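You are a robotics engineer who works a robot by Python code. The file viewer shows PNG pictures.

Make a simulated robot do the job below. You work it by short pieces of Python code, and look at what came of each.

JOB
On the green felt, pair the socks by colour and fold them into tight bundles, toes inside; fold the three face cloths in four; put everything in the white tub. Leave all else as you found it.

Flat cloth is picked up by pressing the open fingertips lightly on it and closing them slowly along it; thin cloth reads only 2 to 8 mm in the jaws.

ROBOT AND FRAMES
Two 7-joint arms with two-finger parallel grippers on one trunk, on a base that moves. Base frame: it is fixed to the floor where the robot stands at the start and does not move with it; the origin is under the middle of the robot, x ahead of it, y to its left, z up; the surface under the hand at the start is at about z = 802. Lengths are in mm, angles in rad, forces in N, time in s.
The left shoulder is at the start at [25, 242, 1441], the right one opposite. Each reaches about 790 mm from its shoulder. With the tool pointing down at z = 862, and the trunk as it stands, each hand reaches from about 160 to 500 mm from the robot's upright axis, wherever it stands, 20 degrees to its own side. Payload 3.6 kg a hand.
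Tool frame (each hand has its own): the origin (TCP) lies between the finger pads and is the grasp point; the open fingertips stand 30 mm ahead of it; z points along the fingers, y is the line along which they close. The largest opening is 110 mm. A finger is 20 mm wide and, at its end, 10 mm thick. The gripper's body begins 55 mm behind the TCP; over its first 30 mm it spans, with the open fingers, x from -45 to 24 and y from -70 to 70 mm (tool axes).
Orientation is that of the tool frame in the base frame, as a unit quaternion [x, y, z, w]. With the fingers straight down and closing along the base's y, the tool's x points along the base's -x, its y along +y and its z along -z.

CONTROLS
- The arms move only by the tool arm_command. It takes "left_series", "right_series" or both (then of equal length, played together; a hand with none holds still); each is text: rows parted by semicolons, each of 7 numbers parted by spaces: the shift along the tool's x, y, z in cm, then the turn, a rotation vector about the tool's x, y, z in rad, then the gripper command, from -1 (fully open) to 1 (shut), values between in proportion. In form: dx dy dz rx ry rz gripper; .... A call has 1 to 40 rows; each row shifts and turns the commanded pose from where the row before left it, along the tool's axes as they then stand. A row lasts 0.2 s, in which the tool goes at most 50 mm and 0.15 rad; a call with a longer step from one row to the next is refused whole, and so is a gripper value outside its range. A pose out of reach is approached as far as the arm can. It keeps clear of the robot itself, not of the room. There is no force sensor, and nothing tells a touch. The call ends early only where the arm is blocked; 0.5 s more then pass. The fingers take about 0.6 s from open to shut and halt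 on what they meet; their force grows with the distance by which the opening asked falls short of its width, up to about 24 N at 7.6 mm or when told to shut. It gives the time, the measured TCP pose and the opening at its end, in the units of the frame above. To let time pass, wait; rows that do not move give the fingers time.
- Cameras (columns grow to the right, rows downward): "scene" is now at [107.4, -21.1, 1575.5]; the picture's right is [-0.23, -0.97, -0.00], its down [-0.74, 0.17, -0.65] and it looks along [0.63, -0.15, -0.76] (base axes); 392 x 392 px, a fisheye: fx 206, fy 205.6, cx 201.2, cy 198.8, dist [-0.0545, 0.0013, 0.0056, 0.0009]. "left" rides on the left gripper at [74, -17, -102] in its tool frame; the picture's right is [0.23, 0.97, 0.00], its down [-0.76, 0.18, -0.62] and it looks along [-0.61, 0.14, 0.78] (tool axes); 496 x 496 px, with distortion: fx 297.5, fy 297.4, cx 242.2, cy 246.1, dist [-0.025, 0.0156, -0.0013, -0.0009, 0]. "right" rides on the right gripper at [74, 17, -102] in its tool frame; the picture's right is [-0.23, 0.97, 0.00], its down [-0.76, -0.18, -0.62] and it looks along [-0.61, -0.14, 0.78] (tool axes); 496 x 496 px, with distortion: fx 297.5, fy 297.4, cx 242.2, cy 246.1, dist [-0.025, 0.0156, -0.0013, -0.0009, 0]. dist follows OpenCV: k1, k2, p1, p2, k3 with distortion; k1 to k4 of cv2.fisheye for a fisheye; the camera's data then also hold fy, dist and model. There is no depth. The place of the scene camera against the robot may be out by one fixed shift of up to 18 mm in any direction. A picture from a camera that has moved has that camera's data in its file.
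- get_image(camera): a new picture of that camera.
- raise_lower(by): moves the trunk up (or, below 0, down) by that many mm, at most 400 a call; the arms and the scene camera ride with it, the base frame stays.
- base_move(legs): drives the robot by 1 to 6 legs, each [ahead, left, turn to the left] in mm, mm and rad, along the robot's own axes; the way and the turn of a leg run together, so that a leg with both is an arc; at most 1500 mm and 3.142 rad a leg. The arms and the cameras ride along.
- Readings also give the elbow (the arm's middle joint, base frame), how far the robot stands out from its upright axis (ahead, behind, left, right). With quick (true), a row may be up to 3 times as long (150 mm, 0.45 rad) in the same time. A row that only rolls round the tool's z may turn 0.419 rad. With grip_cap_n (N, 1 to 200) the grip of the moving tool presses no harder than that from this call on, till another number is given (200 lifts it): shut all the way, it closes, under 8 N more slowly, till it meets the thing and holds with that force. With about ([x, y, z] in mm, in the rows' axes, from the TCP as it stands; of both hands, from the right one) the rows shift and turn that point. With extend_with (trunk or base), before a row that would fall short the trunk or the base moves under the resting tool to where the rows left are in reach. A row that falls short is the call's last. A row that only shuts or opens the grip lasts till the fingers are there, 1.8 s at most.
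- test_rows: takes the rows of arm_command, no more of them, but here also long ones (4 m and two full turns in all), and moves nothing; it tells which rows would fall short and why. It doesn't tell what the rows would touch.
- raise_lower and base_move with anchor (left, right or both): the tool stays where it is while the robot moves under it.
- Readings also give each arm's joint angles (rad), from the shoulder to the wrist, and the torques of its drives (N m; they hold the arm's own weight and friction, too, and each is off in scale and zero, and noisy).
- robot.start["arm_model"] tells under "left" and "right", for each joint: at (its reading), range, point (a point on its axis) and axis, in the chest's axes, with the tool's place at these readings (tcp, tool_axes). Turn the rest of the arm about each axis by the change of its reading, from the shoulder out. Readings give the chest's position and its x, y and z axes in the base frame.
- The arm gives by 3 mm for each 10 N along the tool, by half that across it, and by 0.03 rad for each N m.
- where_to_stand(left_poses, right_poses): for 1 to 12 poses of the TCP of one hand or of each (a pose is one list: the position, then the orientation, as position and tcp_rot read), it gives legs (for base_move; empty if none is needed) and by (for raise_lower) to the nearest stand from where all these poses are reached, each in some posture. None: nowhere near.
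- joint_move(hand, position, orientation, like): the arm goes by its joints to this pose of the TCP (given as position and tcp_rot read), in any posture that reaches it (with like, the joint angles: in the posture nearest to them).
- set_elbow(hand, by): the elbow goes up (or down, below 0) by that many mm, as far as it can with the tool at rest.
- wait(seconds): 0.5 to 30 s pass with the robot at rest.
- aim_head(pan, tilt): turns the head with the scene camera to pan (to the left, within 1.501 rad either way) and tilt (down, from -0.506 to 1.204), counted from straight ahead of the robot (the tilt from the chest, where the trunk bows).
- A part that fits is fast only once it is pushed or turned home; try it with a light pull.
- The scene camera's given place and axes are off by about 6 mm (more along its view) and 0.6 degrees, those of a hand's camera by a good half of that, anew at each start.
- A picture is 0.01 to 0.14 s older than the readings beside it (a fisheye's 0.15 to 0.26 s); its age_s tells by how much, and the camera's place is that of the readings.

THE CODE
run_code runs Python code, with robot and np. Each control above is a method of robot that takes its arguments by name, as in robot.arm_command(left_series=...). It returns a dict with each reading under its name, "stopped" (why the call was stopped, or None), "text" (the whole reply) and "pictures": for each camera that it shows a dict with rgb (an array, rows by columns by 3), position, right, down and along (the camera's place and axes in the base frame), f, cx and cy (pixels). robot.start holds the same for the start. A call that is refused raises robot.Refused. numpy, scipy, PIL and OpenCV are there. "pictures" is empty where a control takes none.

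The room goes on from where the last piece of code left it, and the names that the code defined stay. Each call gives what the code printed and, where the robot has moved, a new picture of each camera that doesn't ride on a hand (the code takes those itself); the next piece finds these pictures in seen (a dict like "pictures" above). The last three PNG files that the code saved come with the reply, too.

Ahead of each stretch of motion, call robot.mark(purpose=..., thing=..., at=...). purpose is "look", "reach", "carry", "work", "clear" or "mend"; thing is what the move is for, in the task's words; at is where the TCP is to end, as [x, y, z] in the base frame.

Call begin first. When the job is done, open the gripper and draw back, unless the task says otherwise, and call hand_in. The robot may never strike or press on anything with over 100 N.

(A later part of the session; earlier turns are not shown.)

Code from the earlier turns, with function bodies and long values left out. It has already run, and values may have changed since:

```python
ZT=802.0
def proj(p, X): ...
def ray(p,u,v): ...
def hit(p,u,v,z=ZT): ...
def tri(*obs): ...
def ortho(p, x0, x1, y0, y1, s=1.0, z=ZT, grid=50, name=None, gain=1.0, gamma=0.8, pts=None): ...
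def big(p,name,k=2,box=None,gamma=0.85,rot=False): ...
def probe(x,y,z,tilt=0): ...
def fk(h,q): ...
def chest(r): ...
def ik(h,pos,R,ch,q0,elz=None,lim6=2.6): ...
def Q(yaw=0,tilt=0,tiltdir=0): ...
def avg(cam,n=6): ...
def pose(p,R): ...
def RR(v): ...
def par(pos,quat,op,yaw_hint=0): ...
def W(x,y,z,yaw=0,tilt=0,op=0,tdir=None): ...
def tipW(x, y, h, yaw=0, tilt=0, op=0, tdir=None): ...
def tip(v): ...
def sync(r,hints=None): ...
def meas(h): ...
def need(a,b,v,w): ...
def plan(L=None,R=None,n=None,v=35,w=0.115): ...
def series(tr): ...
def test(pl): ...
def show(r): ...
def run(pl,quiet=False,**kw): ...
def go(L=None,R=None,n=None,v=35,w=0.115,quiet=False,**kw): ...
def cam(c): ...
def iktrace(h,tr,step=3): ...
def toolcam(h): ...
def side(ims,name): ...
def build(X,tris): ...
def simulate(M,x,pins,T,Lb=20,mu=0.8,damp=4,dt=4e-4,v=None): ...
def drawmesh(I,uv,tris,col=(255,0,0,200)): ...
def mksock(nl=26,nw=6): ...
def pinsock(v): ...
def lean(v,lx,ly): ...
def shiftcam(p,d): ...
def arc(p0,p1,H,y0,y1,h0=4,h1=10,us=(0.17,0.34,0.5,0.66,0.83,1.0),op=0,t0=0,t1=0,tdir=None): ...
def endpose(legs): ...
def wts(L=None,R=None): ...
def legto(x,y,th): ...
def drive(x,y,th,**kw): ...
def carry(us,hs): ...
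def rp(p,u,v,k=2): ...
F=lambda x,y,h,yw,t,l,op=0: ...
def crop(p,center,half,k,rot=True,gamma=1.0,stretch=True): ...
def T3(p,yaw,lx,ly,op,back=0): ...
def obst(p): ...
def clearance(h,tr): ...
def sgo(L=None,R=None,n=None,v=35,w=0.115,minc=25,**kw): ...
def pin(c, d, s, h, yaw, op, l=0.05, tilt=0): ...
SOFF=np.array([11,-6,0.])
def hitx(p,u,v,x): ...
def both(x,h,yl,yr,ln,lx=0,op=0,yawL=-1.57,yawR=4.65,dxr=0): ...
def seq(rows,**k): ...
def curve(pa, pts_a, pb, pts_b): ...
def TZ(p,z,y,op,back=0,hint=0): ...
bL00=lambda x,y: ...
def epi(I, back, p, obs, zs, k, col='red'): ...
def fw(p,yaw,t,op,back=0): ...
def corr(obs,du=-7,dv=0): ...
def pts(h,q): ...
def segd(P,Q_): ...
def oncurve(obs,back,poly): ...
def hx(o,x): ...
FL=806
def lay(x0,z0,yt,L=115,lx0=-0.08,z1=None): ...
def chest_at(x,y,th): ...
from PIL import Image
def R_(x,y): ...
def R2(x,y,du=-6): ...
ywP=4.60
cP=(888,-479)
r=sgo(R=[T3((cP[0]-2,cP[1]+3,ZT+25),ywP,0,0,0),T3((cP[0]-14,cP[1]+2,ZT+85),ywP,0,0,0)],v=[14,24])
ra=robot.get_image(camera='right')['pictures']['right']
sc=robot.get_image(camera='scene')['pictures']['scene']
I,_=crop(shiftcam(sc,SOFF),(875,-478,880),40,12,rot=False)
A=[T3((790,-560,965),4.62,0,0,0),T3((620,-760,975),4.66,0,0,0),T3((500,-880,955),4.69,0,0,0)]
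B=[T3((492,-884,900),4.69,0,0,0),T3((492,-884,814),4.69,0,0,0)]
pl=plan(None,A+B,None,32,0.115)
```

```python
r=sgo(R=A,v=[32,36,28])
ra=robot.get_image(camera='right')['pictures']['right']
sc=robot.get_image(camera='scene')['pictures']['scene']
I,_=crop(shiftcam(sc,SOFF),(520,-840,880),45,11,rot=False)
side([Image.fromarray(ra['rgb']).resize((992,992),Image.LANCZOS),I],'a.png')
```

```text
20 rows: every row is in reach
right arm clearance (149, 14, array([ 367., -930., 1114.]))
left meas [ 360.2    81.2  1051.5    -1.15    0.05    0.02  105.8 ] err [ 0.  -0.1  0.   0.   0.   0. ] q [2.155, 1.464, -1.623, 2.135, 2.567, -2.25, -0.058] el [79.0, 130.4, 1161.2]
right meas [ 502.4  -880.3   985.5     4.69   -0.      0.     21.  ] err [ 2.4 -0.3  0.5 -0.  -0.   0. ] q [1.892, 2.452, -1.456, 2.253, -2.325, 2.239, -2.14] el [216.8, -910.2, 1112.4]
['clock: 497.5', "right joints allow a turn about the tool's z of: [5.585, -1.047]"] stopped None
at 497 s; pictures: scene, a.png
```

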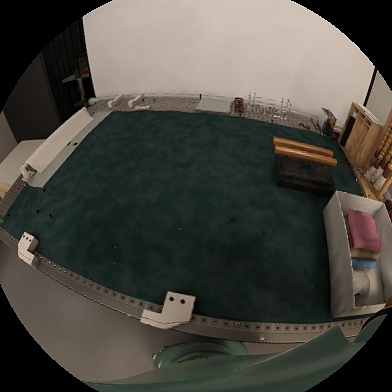

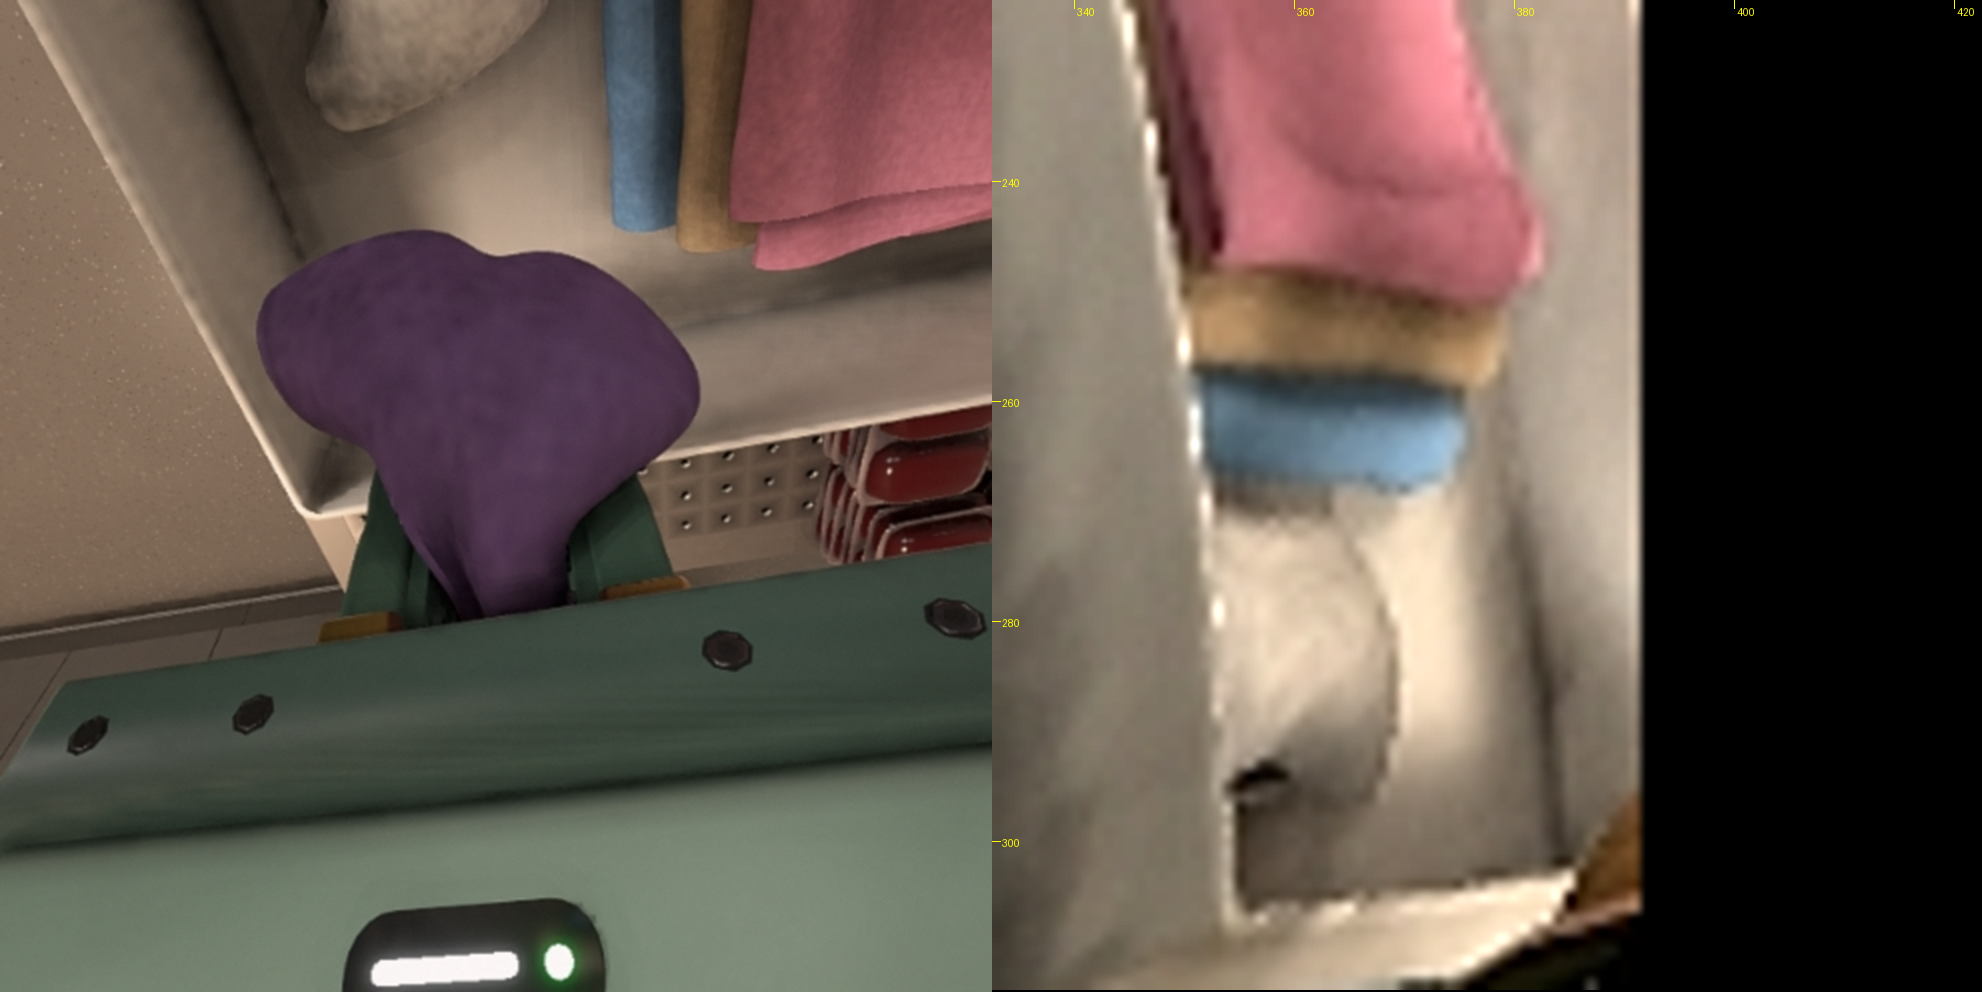

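```python
for nm,pt,z in [('near floor',(172,0),FL),('near floor',(300,255),FL),('right floor',(700,327),FL),('right floor',(985,255),FL),('blue fold',(603,5),815),('blue fold',(612,222),815),('white end',(350,130),820),('white end',(470,78),820),('white end',(545,5),825),('rim near',(30,10),900),('rim near',(298,505),900),('rim right',(680,458),900),('rim right',(985,398),900)]:
    print(nm,hit(*R2(*pt),z).round(0))
```

```text
near floor [ 408. -772.  806.]
near floor [ 413. -867.  806.]
right floor [ 590. -949.  806.]
right floor [ 720. -947.  806.]
blue fold [ 560. -813.  815.]
blue fold [ 553. -887.  815.]
white end [ 458. -826.  820.]
white end [ 508. -822.  820.]
white end [ 539. -808.  825.]
rim near [ 411. -777.  900.]
rim near [ 403. -939.  900.]
rim right [ 557. -954.  900.]
rim right [ 667. -955.  900.]
at 497 s; pictures: none, as the robot has not moved
```

```python
B=[T3((491,-888,900),4.69,0,0,0),T3((491,-891,835),4.69,0,0,0),T3((491,-885,813),4.69,0,0,0)]
r=sgo(R=B,v=[24,20,12])
ra=robot.get_image(camera='right')['pictures']['right']
sc=robot.get_image(camera='scene')['pictures']['scene']
I,_=crop(shiftcam(sc,SOFF),(520,-840,880),45,11,rot=False)
side([Image.fromarray(ra['rgb']).resize((992,992),Image.LANCZOS),I],'a.png')
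```

```text
9 rows: every row is in reach
right arm clearance (68, 9, array([ 491., -885., 1033.]))
left meas [ 360.3    81.5  1051.3    -1.15    0.05    0.02  105.8 ] err [ 0.1  0.2 -0.2  0.   0.   0. ] q [2.161, 1.464, -1.621, 2.135, 2.576, -2.257, -0.052] el [79.1, 133.2, 1158.7]
right meas [ 491.7  -886.8   842.9     4.69    0.     -0.     21.  ] err [ 0.7 -1.8 -0.1 -0.   0.  -0. ] q [1.871, 2.482, -1.962, 2.197, -2.323, 1.627, -1.868] el [208.0, -904.2, 1103.3]
['clock: 499.8', "right joints allow a turn about the tool's z of: [5.061, -1.396]"] stopped None
at 500 s; pictures: scene, a.png
```

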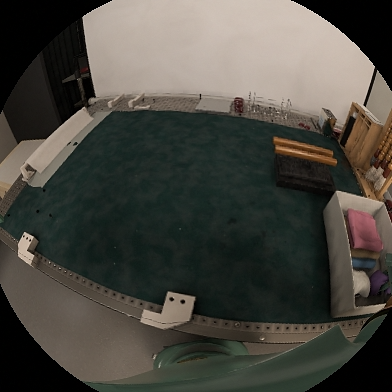

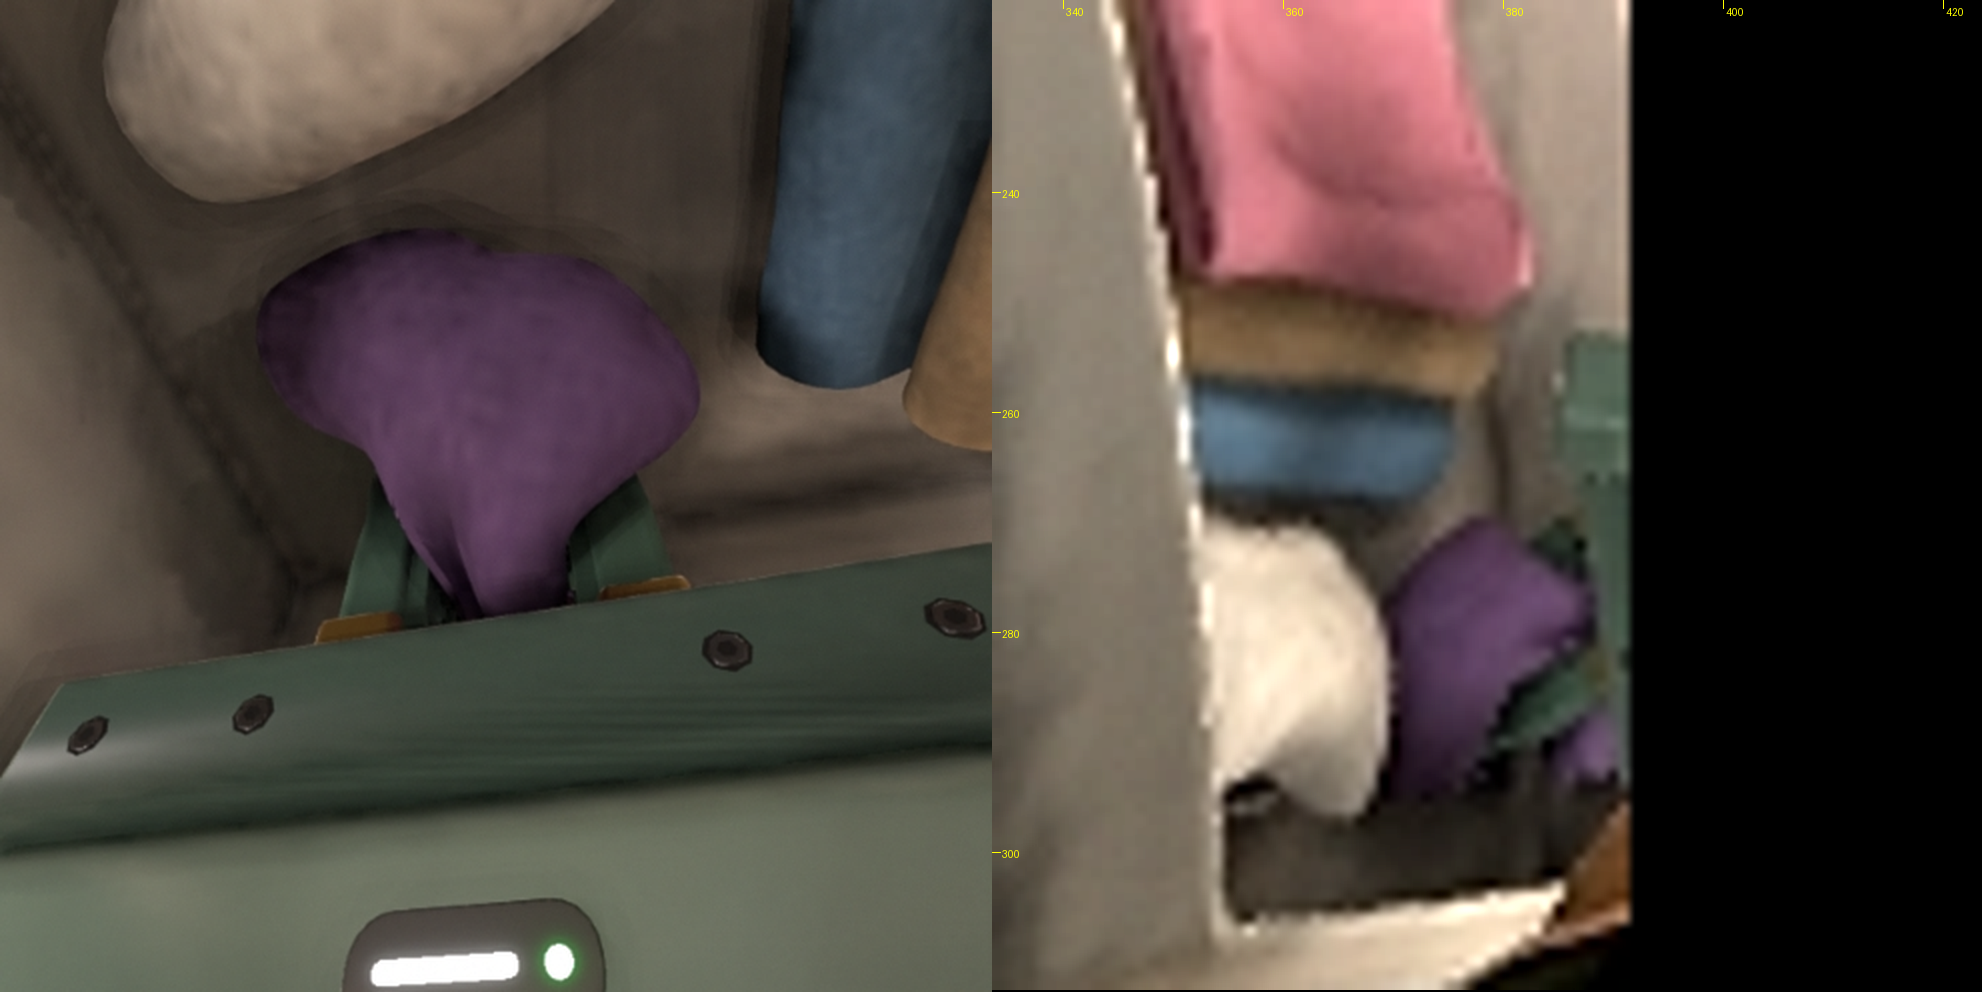

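```python
robot.mark(purpose='clear',thing='purple sock bundle',at=[505.,-850.,1010.])
r=sgo(R=[T3((490,-882,811),4.69,0,0,22),T3((490,-882,811),4.69,0,0,60),T3((489,-882,813),4.69,0,0,100)],n=[1,4,4],grip_cap_n=200)
rb=robot.get_image(camera='right')['pictures']['right']
r=sgo(R=[T3((490,-882,880),4.69,0,0,100),T3((505,-850,975),4.69,0,0,100)],v=[20,30])
ra=robot.get_image(camera='right')['pictures']['right']
sc=robot.get_image(camera='scene')['pictures']['scene']
side([Image.fromarray(x['rgb']).resize((992,992),Image.LANCZOS) for x in (rb,ra)],'a.png')
I,_=crop(shiftcam(sc,SOFF),(520,-800,880),45,11,rot=False); I.save('b.png')
```

```text
9 rows: every row is in reach
right arm clearance (66, 1, array([ 490., -882., 1031.]))
left meas [ 360.3    81.2  1051.4    -1.15    0.05    0.02  105.8 ] err [ 0.1 -0.1 -0.1  0.   0.   0. ] q [2.154, 1.464, -1.623, 2.135, 2.567, -2.248, -0.059] el [81.0, 131.6, 1158.5]
right meas [ 492.5  -882.9   843.      4.69    0.     -0.     99.7 ] err [ 3.5 -0.9  0.   0.   0.  -0. ] q [1.752, 2.445, -1.958, 2.21, -2.241, 1.485, -1.777] el [219.5, -909.9, 1131.0]
['clock: 506.9', "right joints allow a turn about the tool's z of: [5.061, -1.396]"] stopped None
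8 rows: every row is in reach
right arm clearance (68, 0, array([ 489., -882., 1033.]))
left meas [ 360.2    81.1  1051.6    -1.15    0.05    0.02  105.8 ] err [ 0.  -0.2  0.1  0.   0.   0. ] q [2.159, 1.464, -1.621, 2.135, 2.574, -2.255, -0.054] el [80.1, 130.7, 1159.1]
right meas [ 505.2  -849.9  1003.6     4.69   -0.     -0.     99.7 ] err [ 0.2  0.1 -1.4  0.  -0.  -0. ] q [1.534, 2.47, -1.292, 2.334, -1.95, 1.871, -1.857] el [219.8, -904.0, 1197.5]
['clock: 509.1', "right joints allow a turn about the tool's z of: [5.411, -1.222]"] stopped None
at 509 s; pictures: scene, a.png, b.png
```

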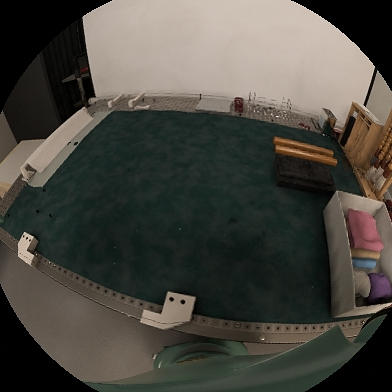

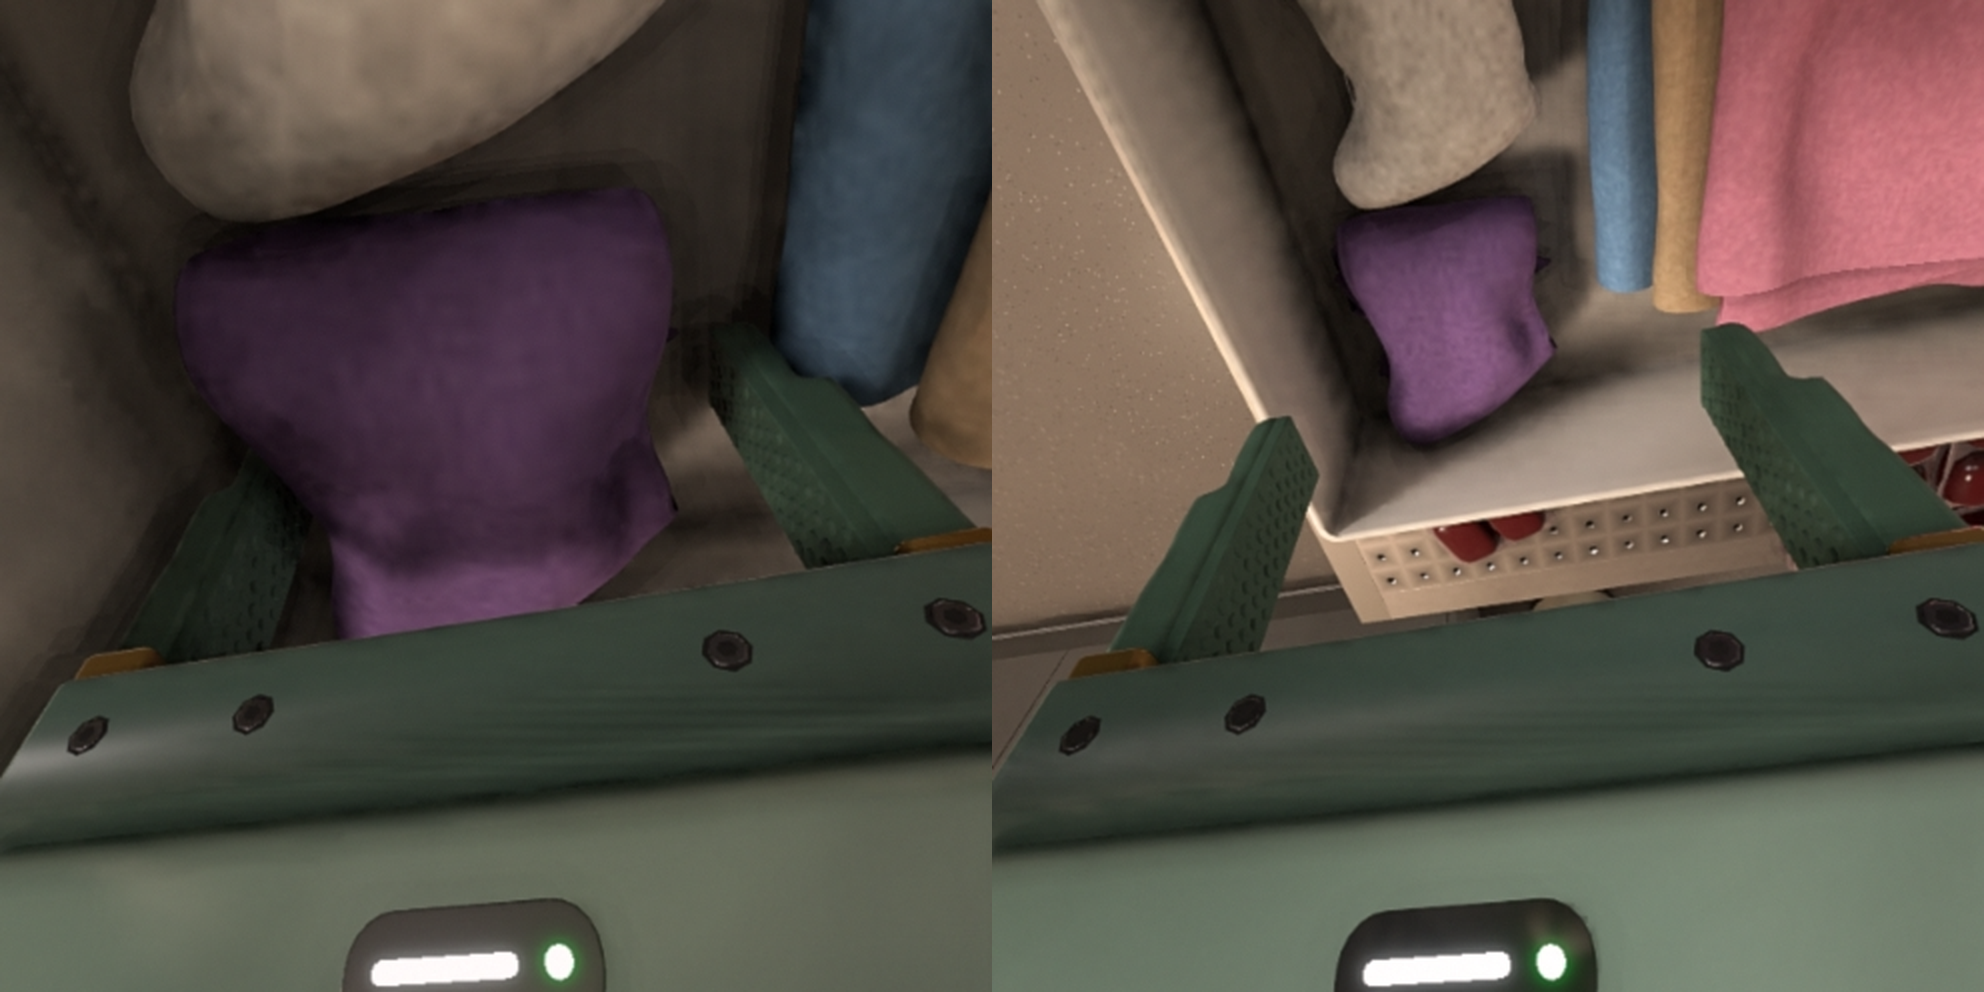

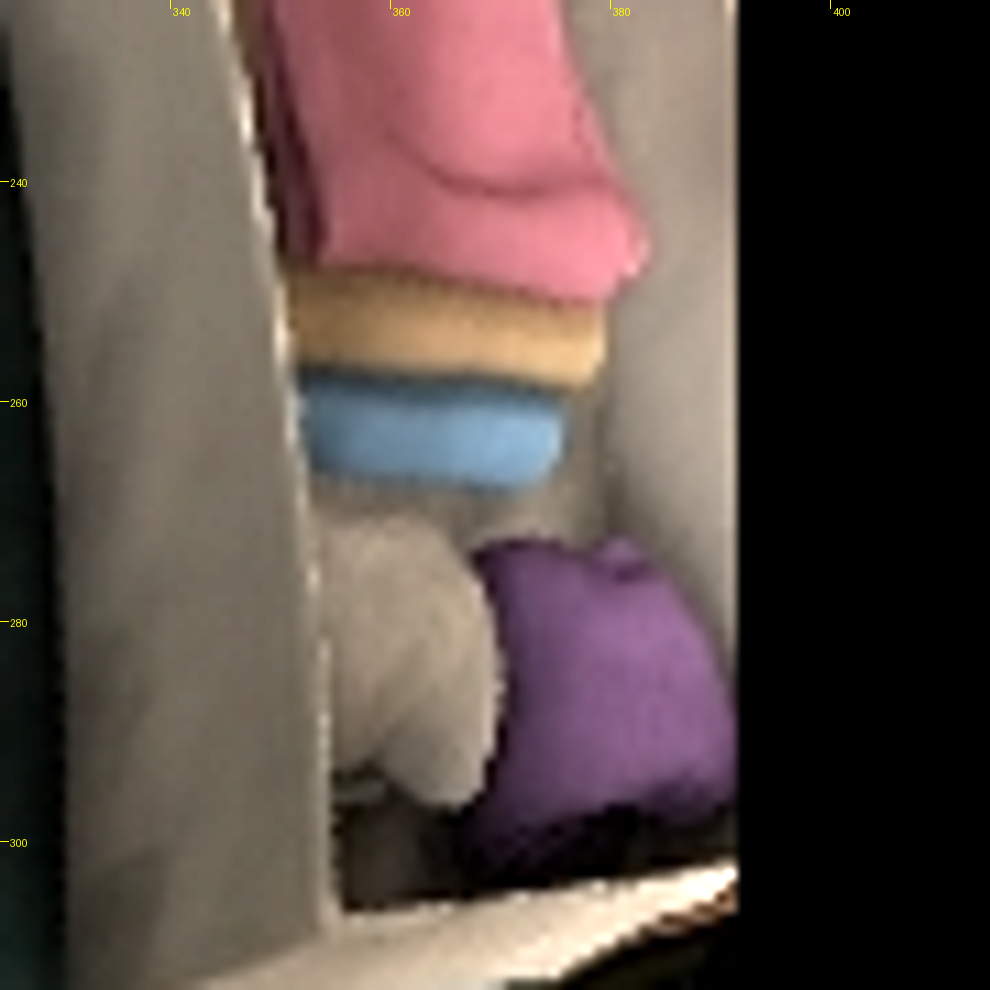

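```python
Pe=T3((560,-715,1015),4.62,0,0,108)
robot.mark(purpose='clear',thing='white tub',at=[float(x) for x in Pe[:3]])
r=sgo(R=[Pe],v=[32])
ra=robot.get_image(camera='right')['pictures']['right']
sc=robot.get_image(camera='scene')['pictures']['scene']
Image.fromarray(ra['rgb']).resize((1240,1240),Image.LANCZOS).save('a.png')
side([Image.fromarray(x['rgb']).resize((980,980),Image.LANCZOS) for x in (robot.start['pictures']['scene'],sc)],'b.png')
print(r['text'])
```

```text
5 rows: every row is in reach
right arm clearance (182, 5, array([ 344., -681., 1147.]))
left meas [ 359.9    81.   1051.7    -1.15    0.05    0.02  105.8 ] err [-0.3 -0.3  0.2  0.   0.   0. ] q [2.157, 1.464, -1.623, 2.135, 2.571, -2.253, -0.056] el [80.1, 130.7, 1159.1]
right meas [ 560.6  -716.3  1046.4     4.62    0.      0.    106.9 ] err [ 0.6 -1.3  1.4  0.   0.   0. ] q [1.466, 1.974, -0.922, 2.44, -1.941, 2.124, -1.276] el [370.3, -927.8, 1183.8]
['clock: 510.7', "right joints allow a turn about the tool's z of: [4.712, -1.745]"] stopped None
clock: 510.7
left_position: [359.9, 81.0, 1051.7]
left_tcp_rot: [0.544, 0.839, 0.02, 0.014]
left_opening: 105.8
left_joint angles: [2.157, 1.464, -1.623, 2.135, 2.571, -2.253, -0.056]
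left_joint torques: [6.08, -4.73, 6.78, -0.94, -0.11, 0.09, -0.03]
left_elbow: [80.1, 130.7, 1159.1]
right_position: [560.6, -716.3, 1046.4]
right_tcp_rot: [0.738, 0.675, 0.001, 0.0]
right_opening: 106.9
right_joint angles: [1.466, 1.974, -0.922, 2.44, -1.941, 2.124, -1.276]
right_joint torques: [1.94, 3.28, 6.35, -1.22, 0.03, -0.18, -0.08]
right_elbow: [370.3, -927.8, 1183.8]
right joints allow a turn about the tool's z of: [4.712, -1.745]
trunk travel left (down, up): [-254.0, 509.0]
robot x, y, heading: [162.1, -433.0, 0.404]
stands out: [454.0, 315.0, 615.0, 611.0]
chest position: [224.1, -405.1, 1142.4]
chest axes: [[0.9023, 0.3863, -0.1913], [-0.3936, 0.9193, 0.0001], [0.1759, 0.0753, 0.9815]]
head pan, tilt: [-0.227, 0.867]
at 511 s; pictures: scene, a.png, b.png
```

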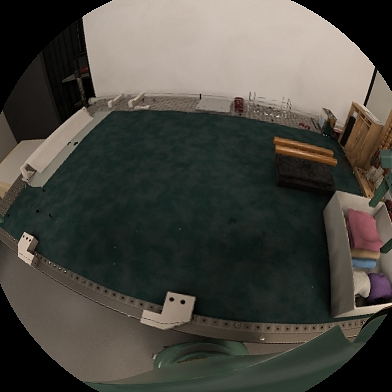

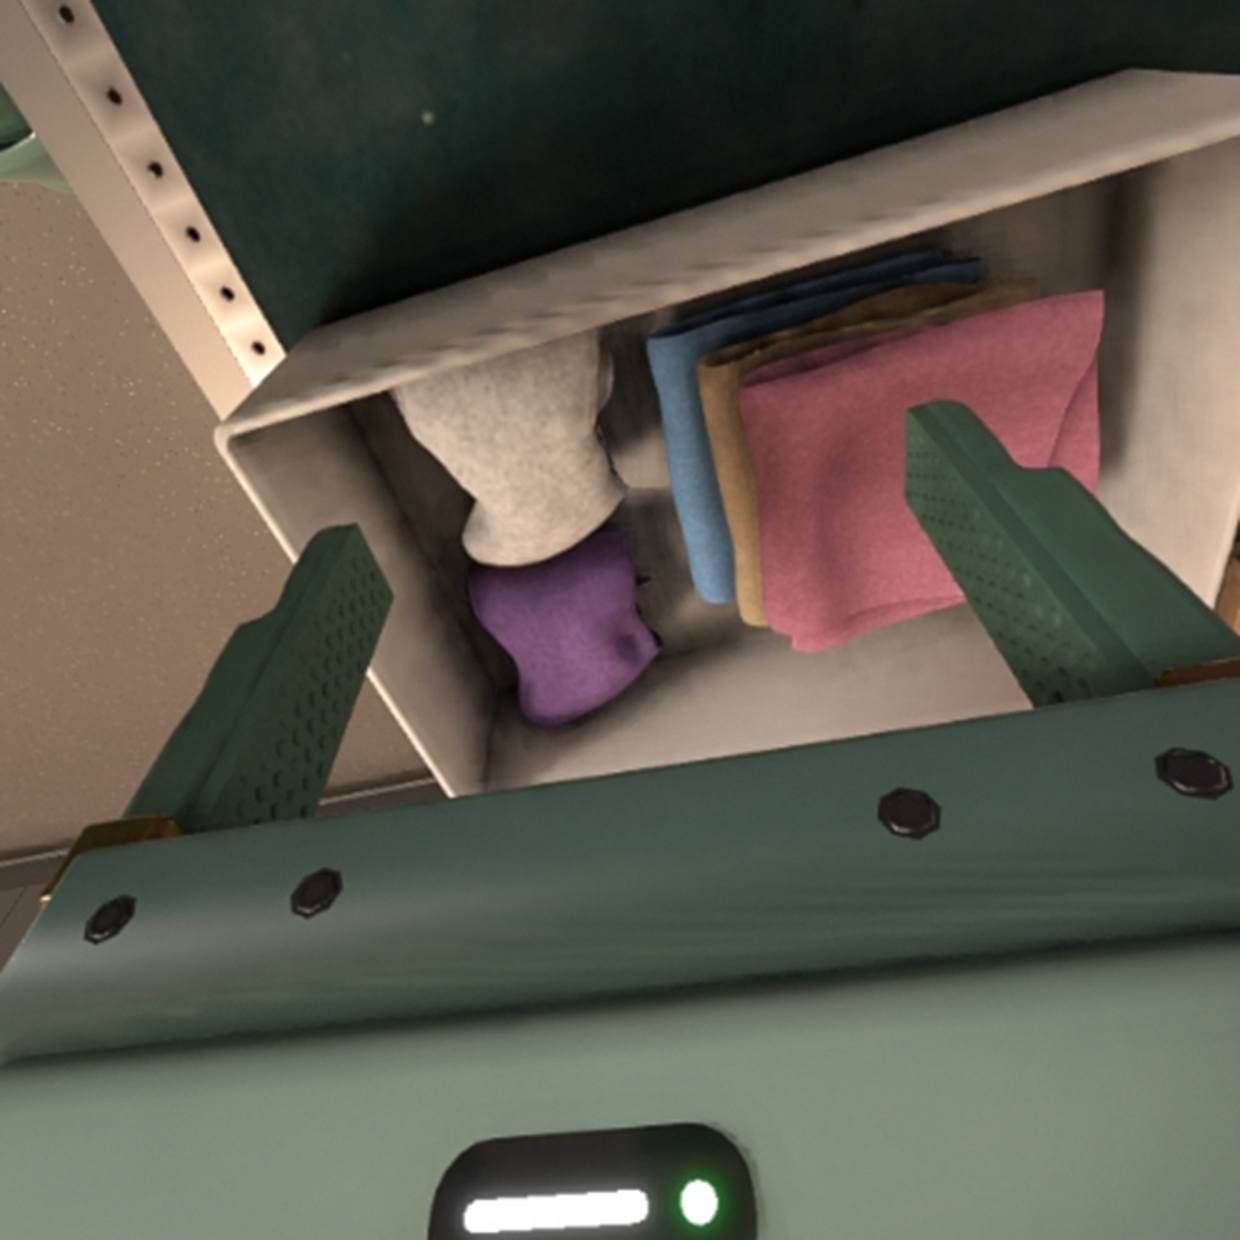

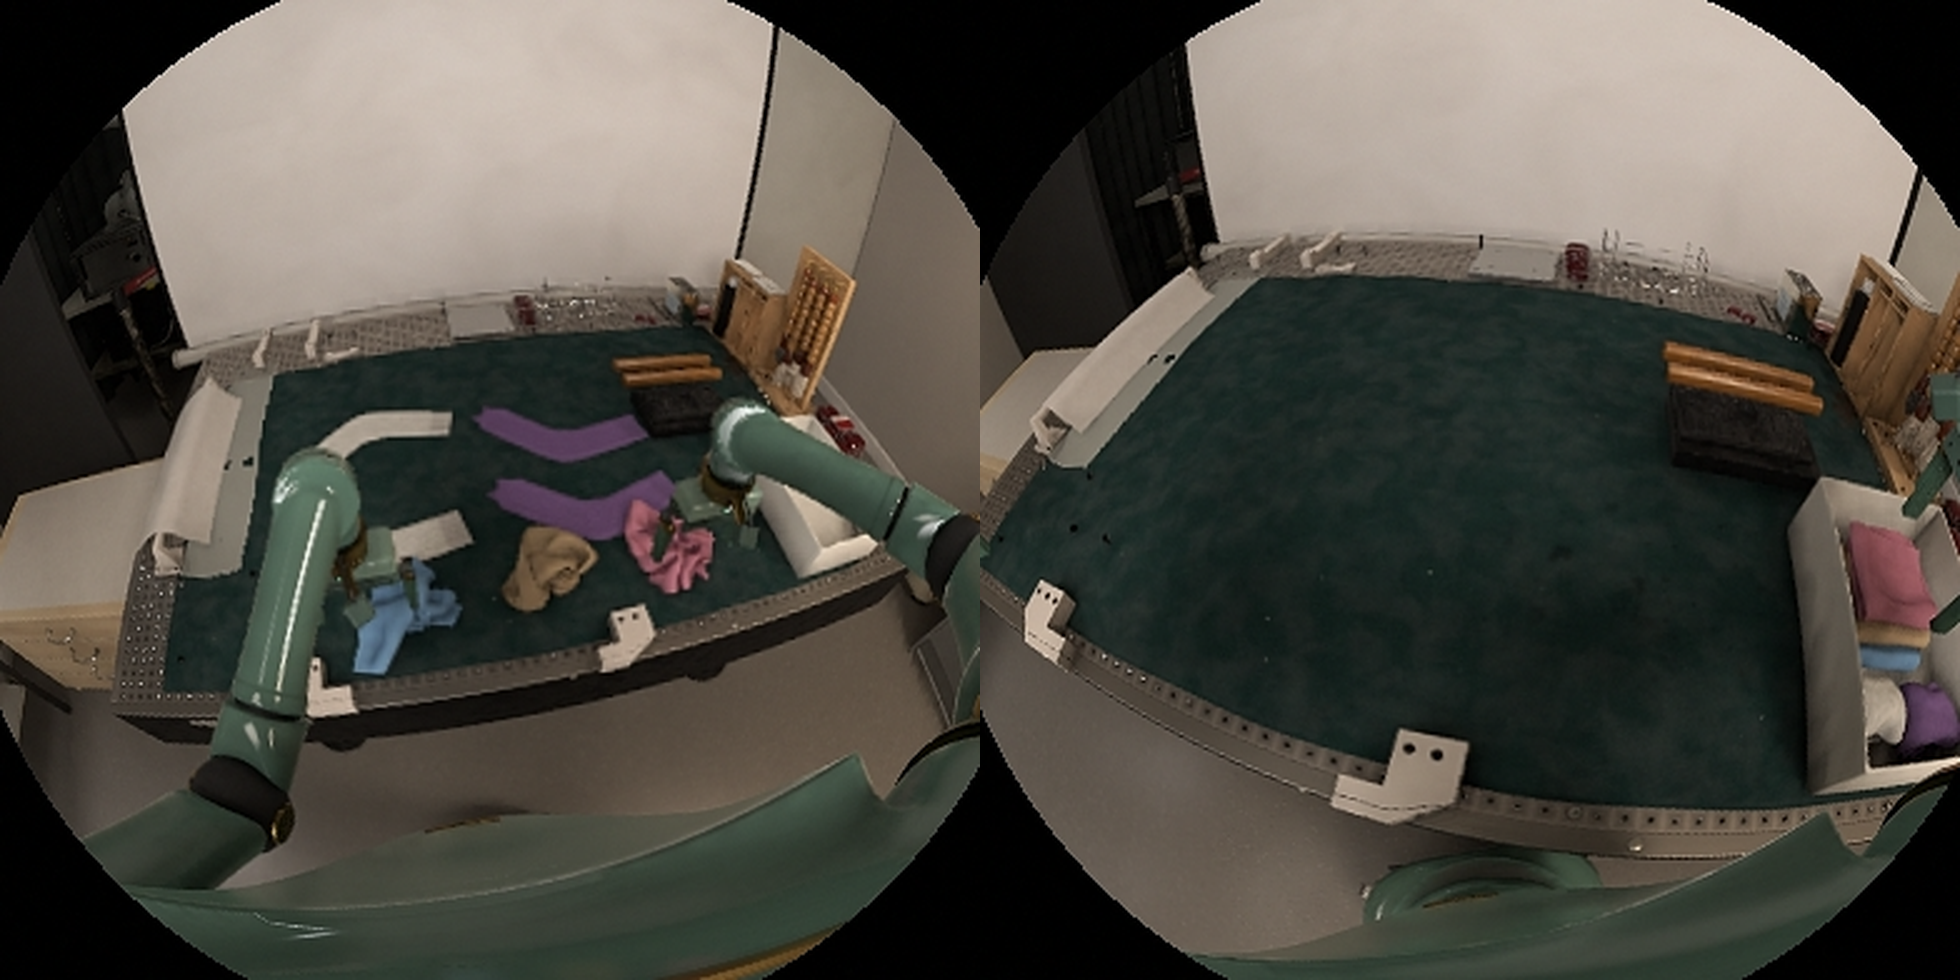

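```python
s0=shiftcam(robot.start['pictures']['scene'],SOFF); s1=shiftcam(sc,SOFF)
def H0(x,y,z): return hit(s0,x/2.5-0.3,y/2.5-0.3,z).round(0)
def H1(x,y,z): return hit(s1,(x-980)/2.5-0.3,y/2.5-0.3,z).round(0)
print('tub near-left foot',H0(799,578,802),H1(1811,791,802))
print('tub near-left rim',H0(822,548,900),H1(1868,770,900))
print('bar1 left',H0(615,364,830),H1(1664,351,830),'right',H0(710,360,830),H1(1813,384,830))
print('bar2 left',H0(623,379,830),H1(1668,372,830),'right',H0(721,374,830),H1(1821,405,830))
print('box near-left foot',H0(650,437,802),H1(1673,467,802))
I,_=crop(ra,(490,-830,830),80,7,rot=False,gamma=0.8)
I2,_=crop(ra,(660,-830,850),110,5.1,rot=False,gamma=0.8)
side([I,I2],'a.png')
def R25(x,y): return corr((ra,x/2.5-0.3,y/2.5-0.3),-6)
print('purple',[hit(*R25(*p),825)[:2].round(0) for p in [(470,575),(628,535),(660,650),(535,722)]])
print('pink',[hit(*R25(*p),857)[:2].round(0) for p in [(742,388),(1102,292),(1098,490),(800,648)]])
```

```text
tub near-left foot [ 420. -699.  802.] [ 419. -709.  802.]
tub near-left rim [ 423. -705.  900.] [ 418. -709.  900.]
bar1 left [1110. -551.  830.] [1089. -555.  830.] right [1095. -842.  830.] [1090. -852.  830.]
bar2 left [1044. -545.  830.] [1027. -555.  830.] right [1029. -839.  830.] [1028. -847.  830.]
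box near-left foot [ 858. -540.  802.] [ 843. -552.  802.]
purple [array([ 437., -838.]), array([ 525., -841.]), array([ 518., -921.]), array([ 427., -954.])]
pink [array([ 596., -769.]), array([ 734., -775.]), array([ 738., -865.]), array([ 595., -916.])]
at 511 s; pictures: none, as the robot has not moved
```

```python
ra=robot.get_image(camera='right')['pictures']['right']
I,_=crop(ra,(490,-830,830),80,7,rot=False,gamma=0.8); I.save('final1.png')
I2,_=crop(ra,(660,-830,850),110,5,rot=False,gamma=0.8); I2.save('final2.png')
```

```text
at 511 s; pictures: final1.png, final2.png
```

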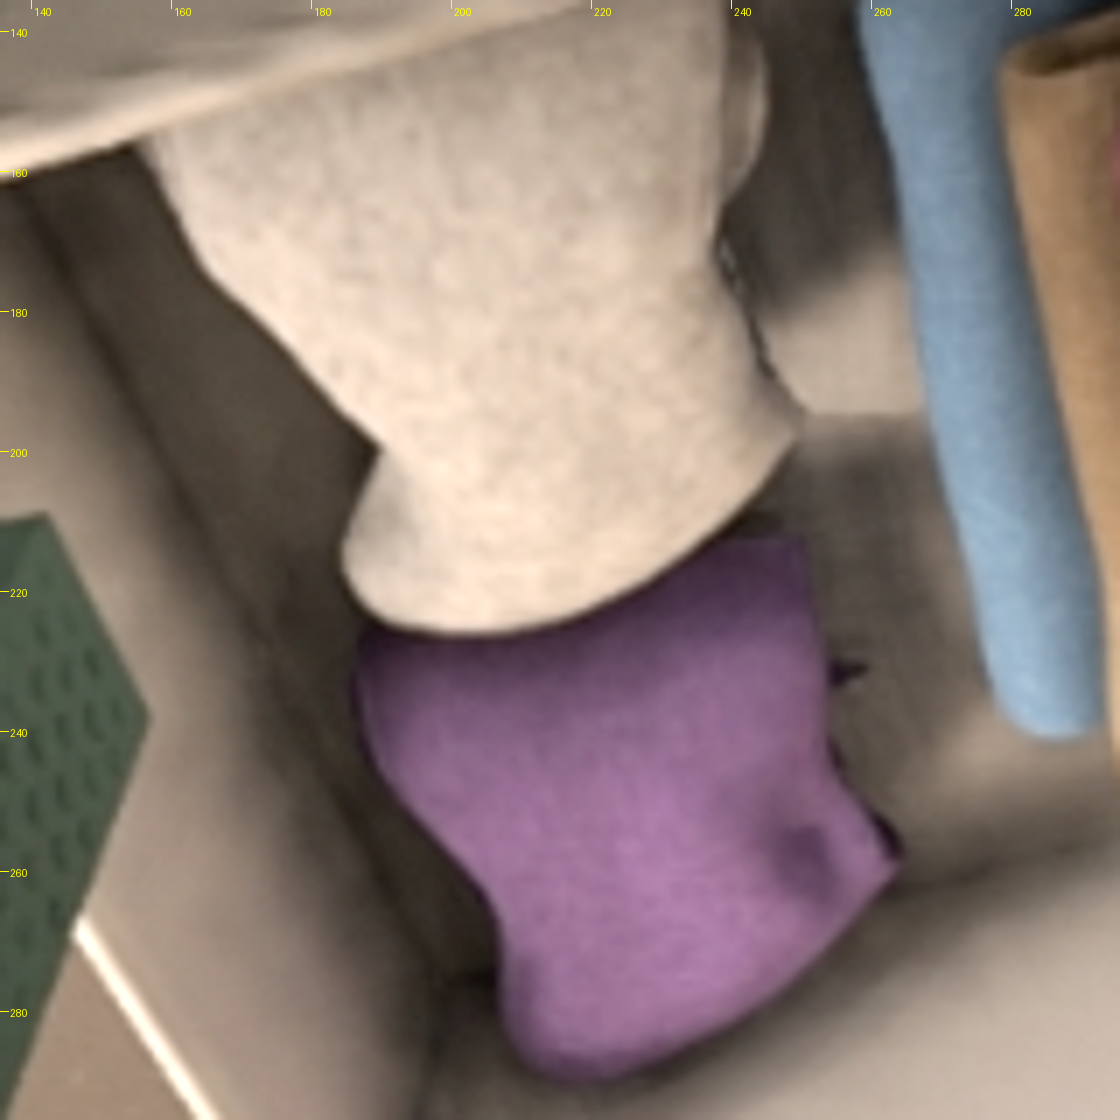

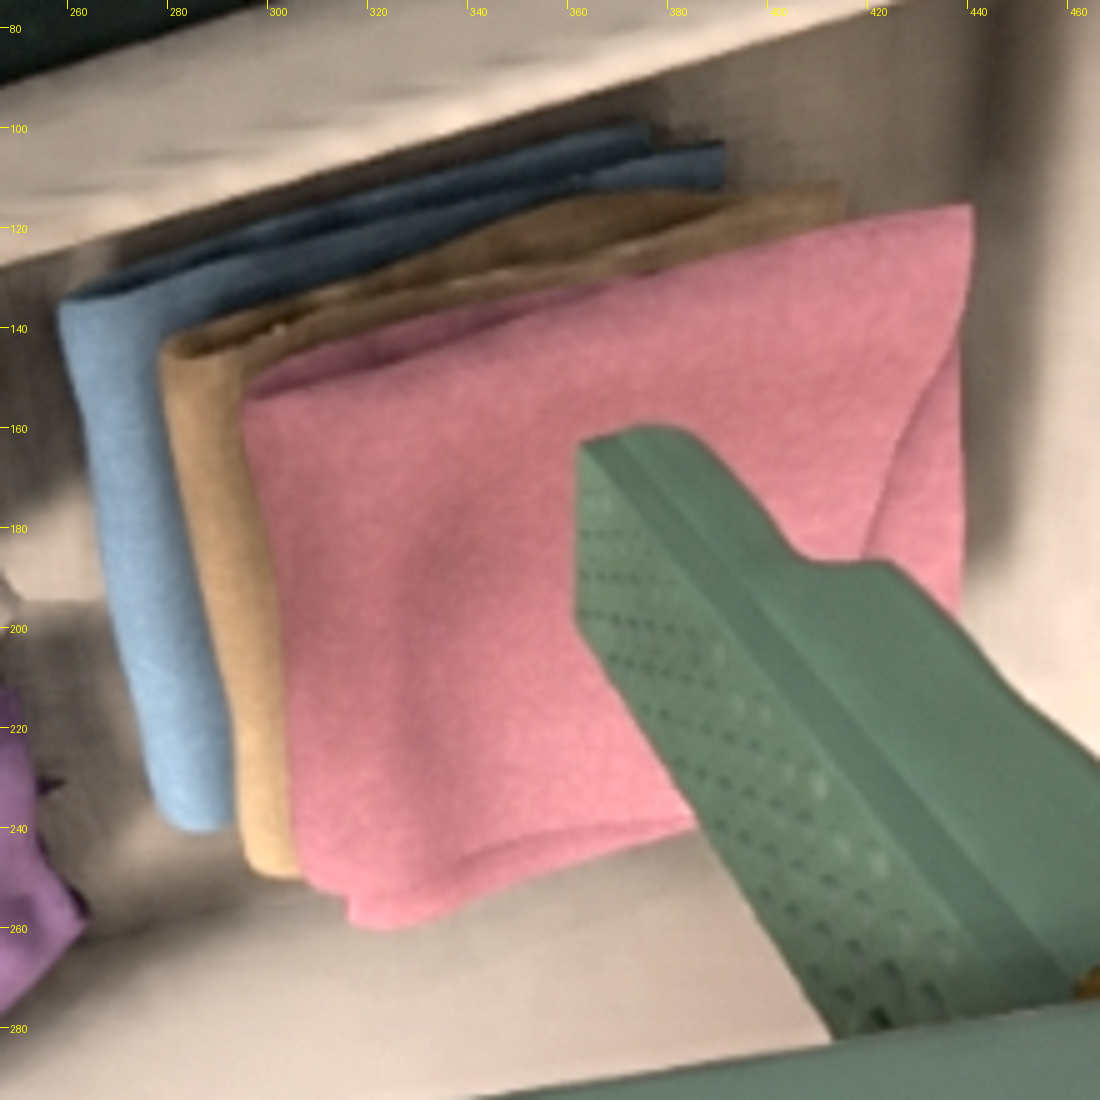

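Request:
hand_in()

```text
Handed in.
```

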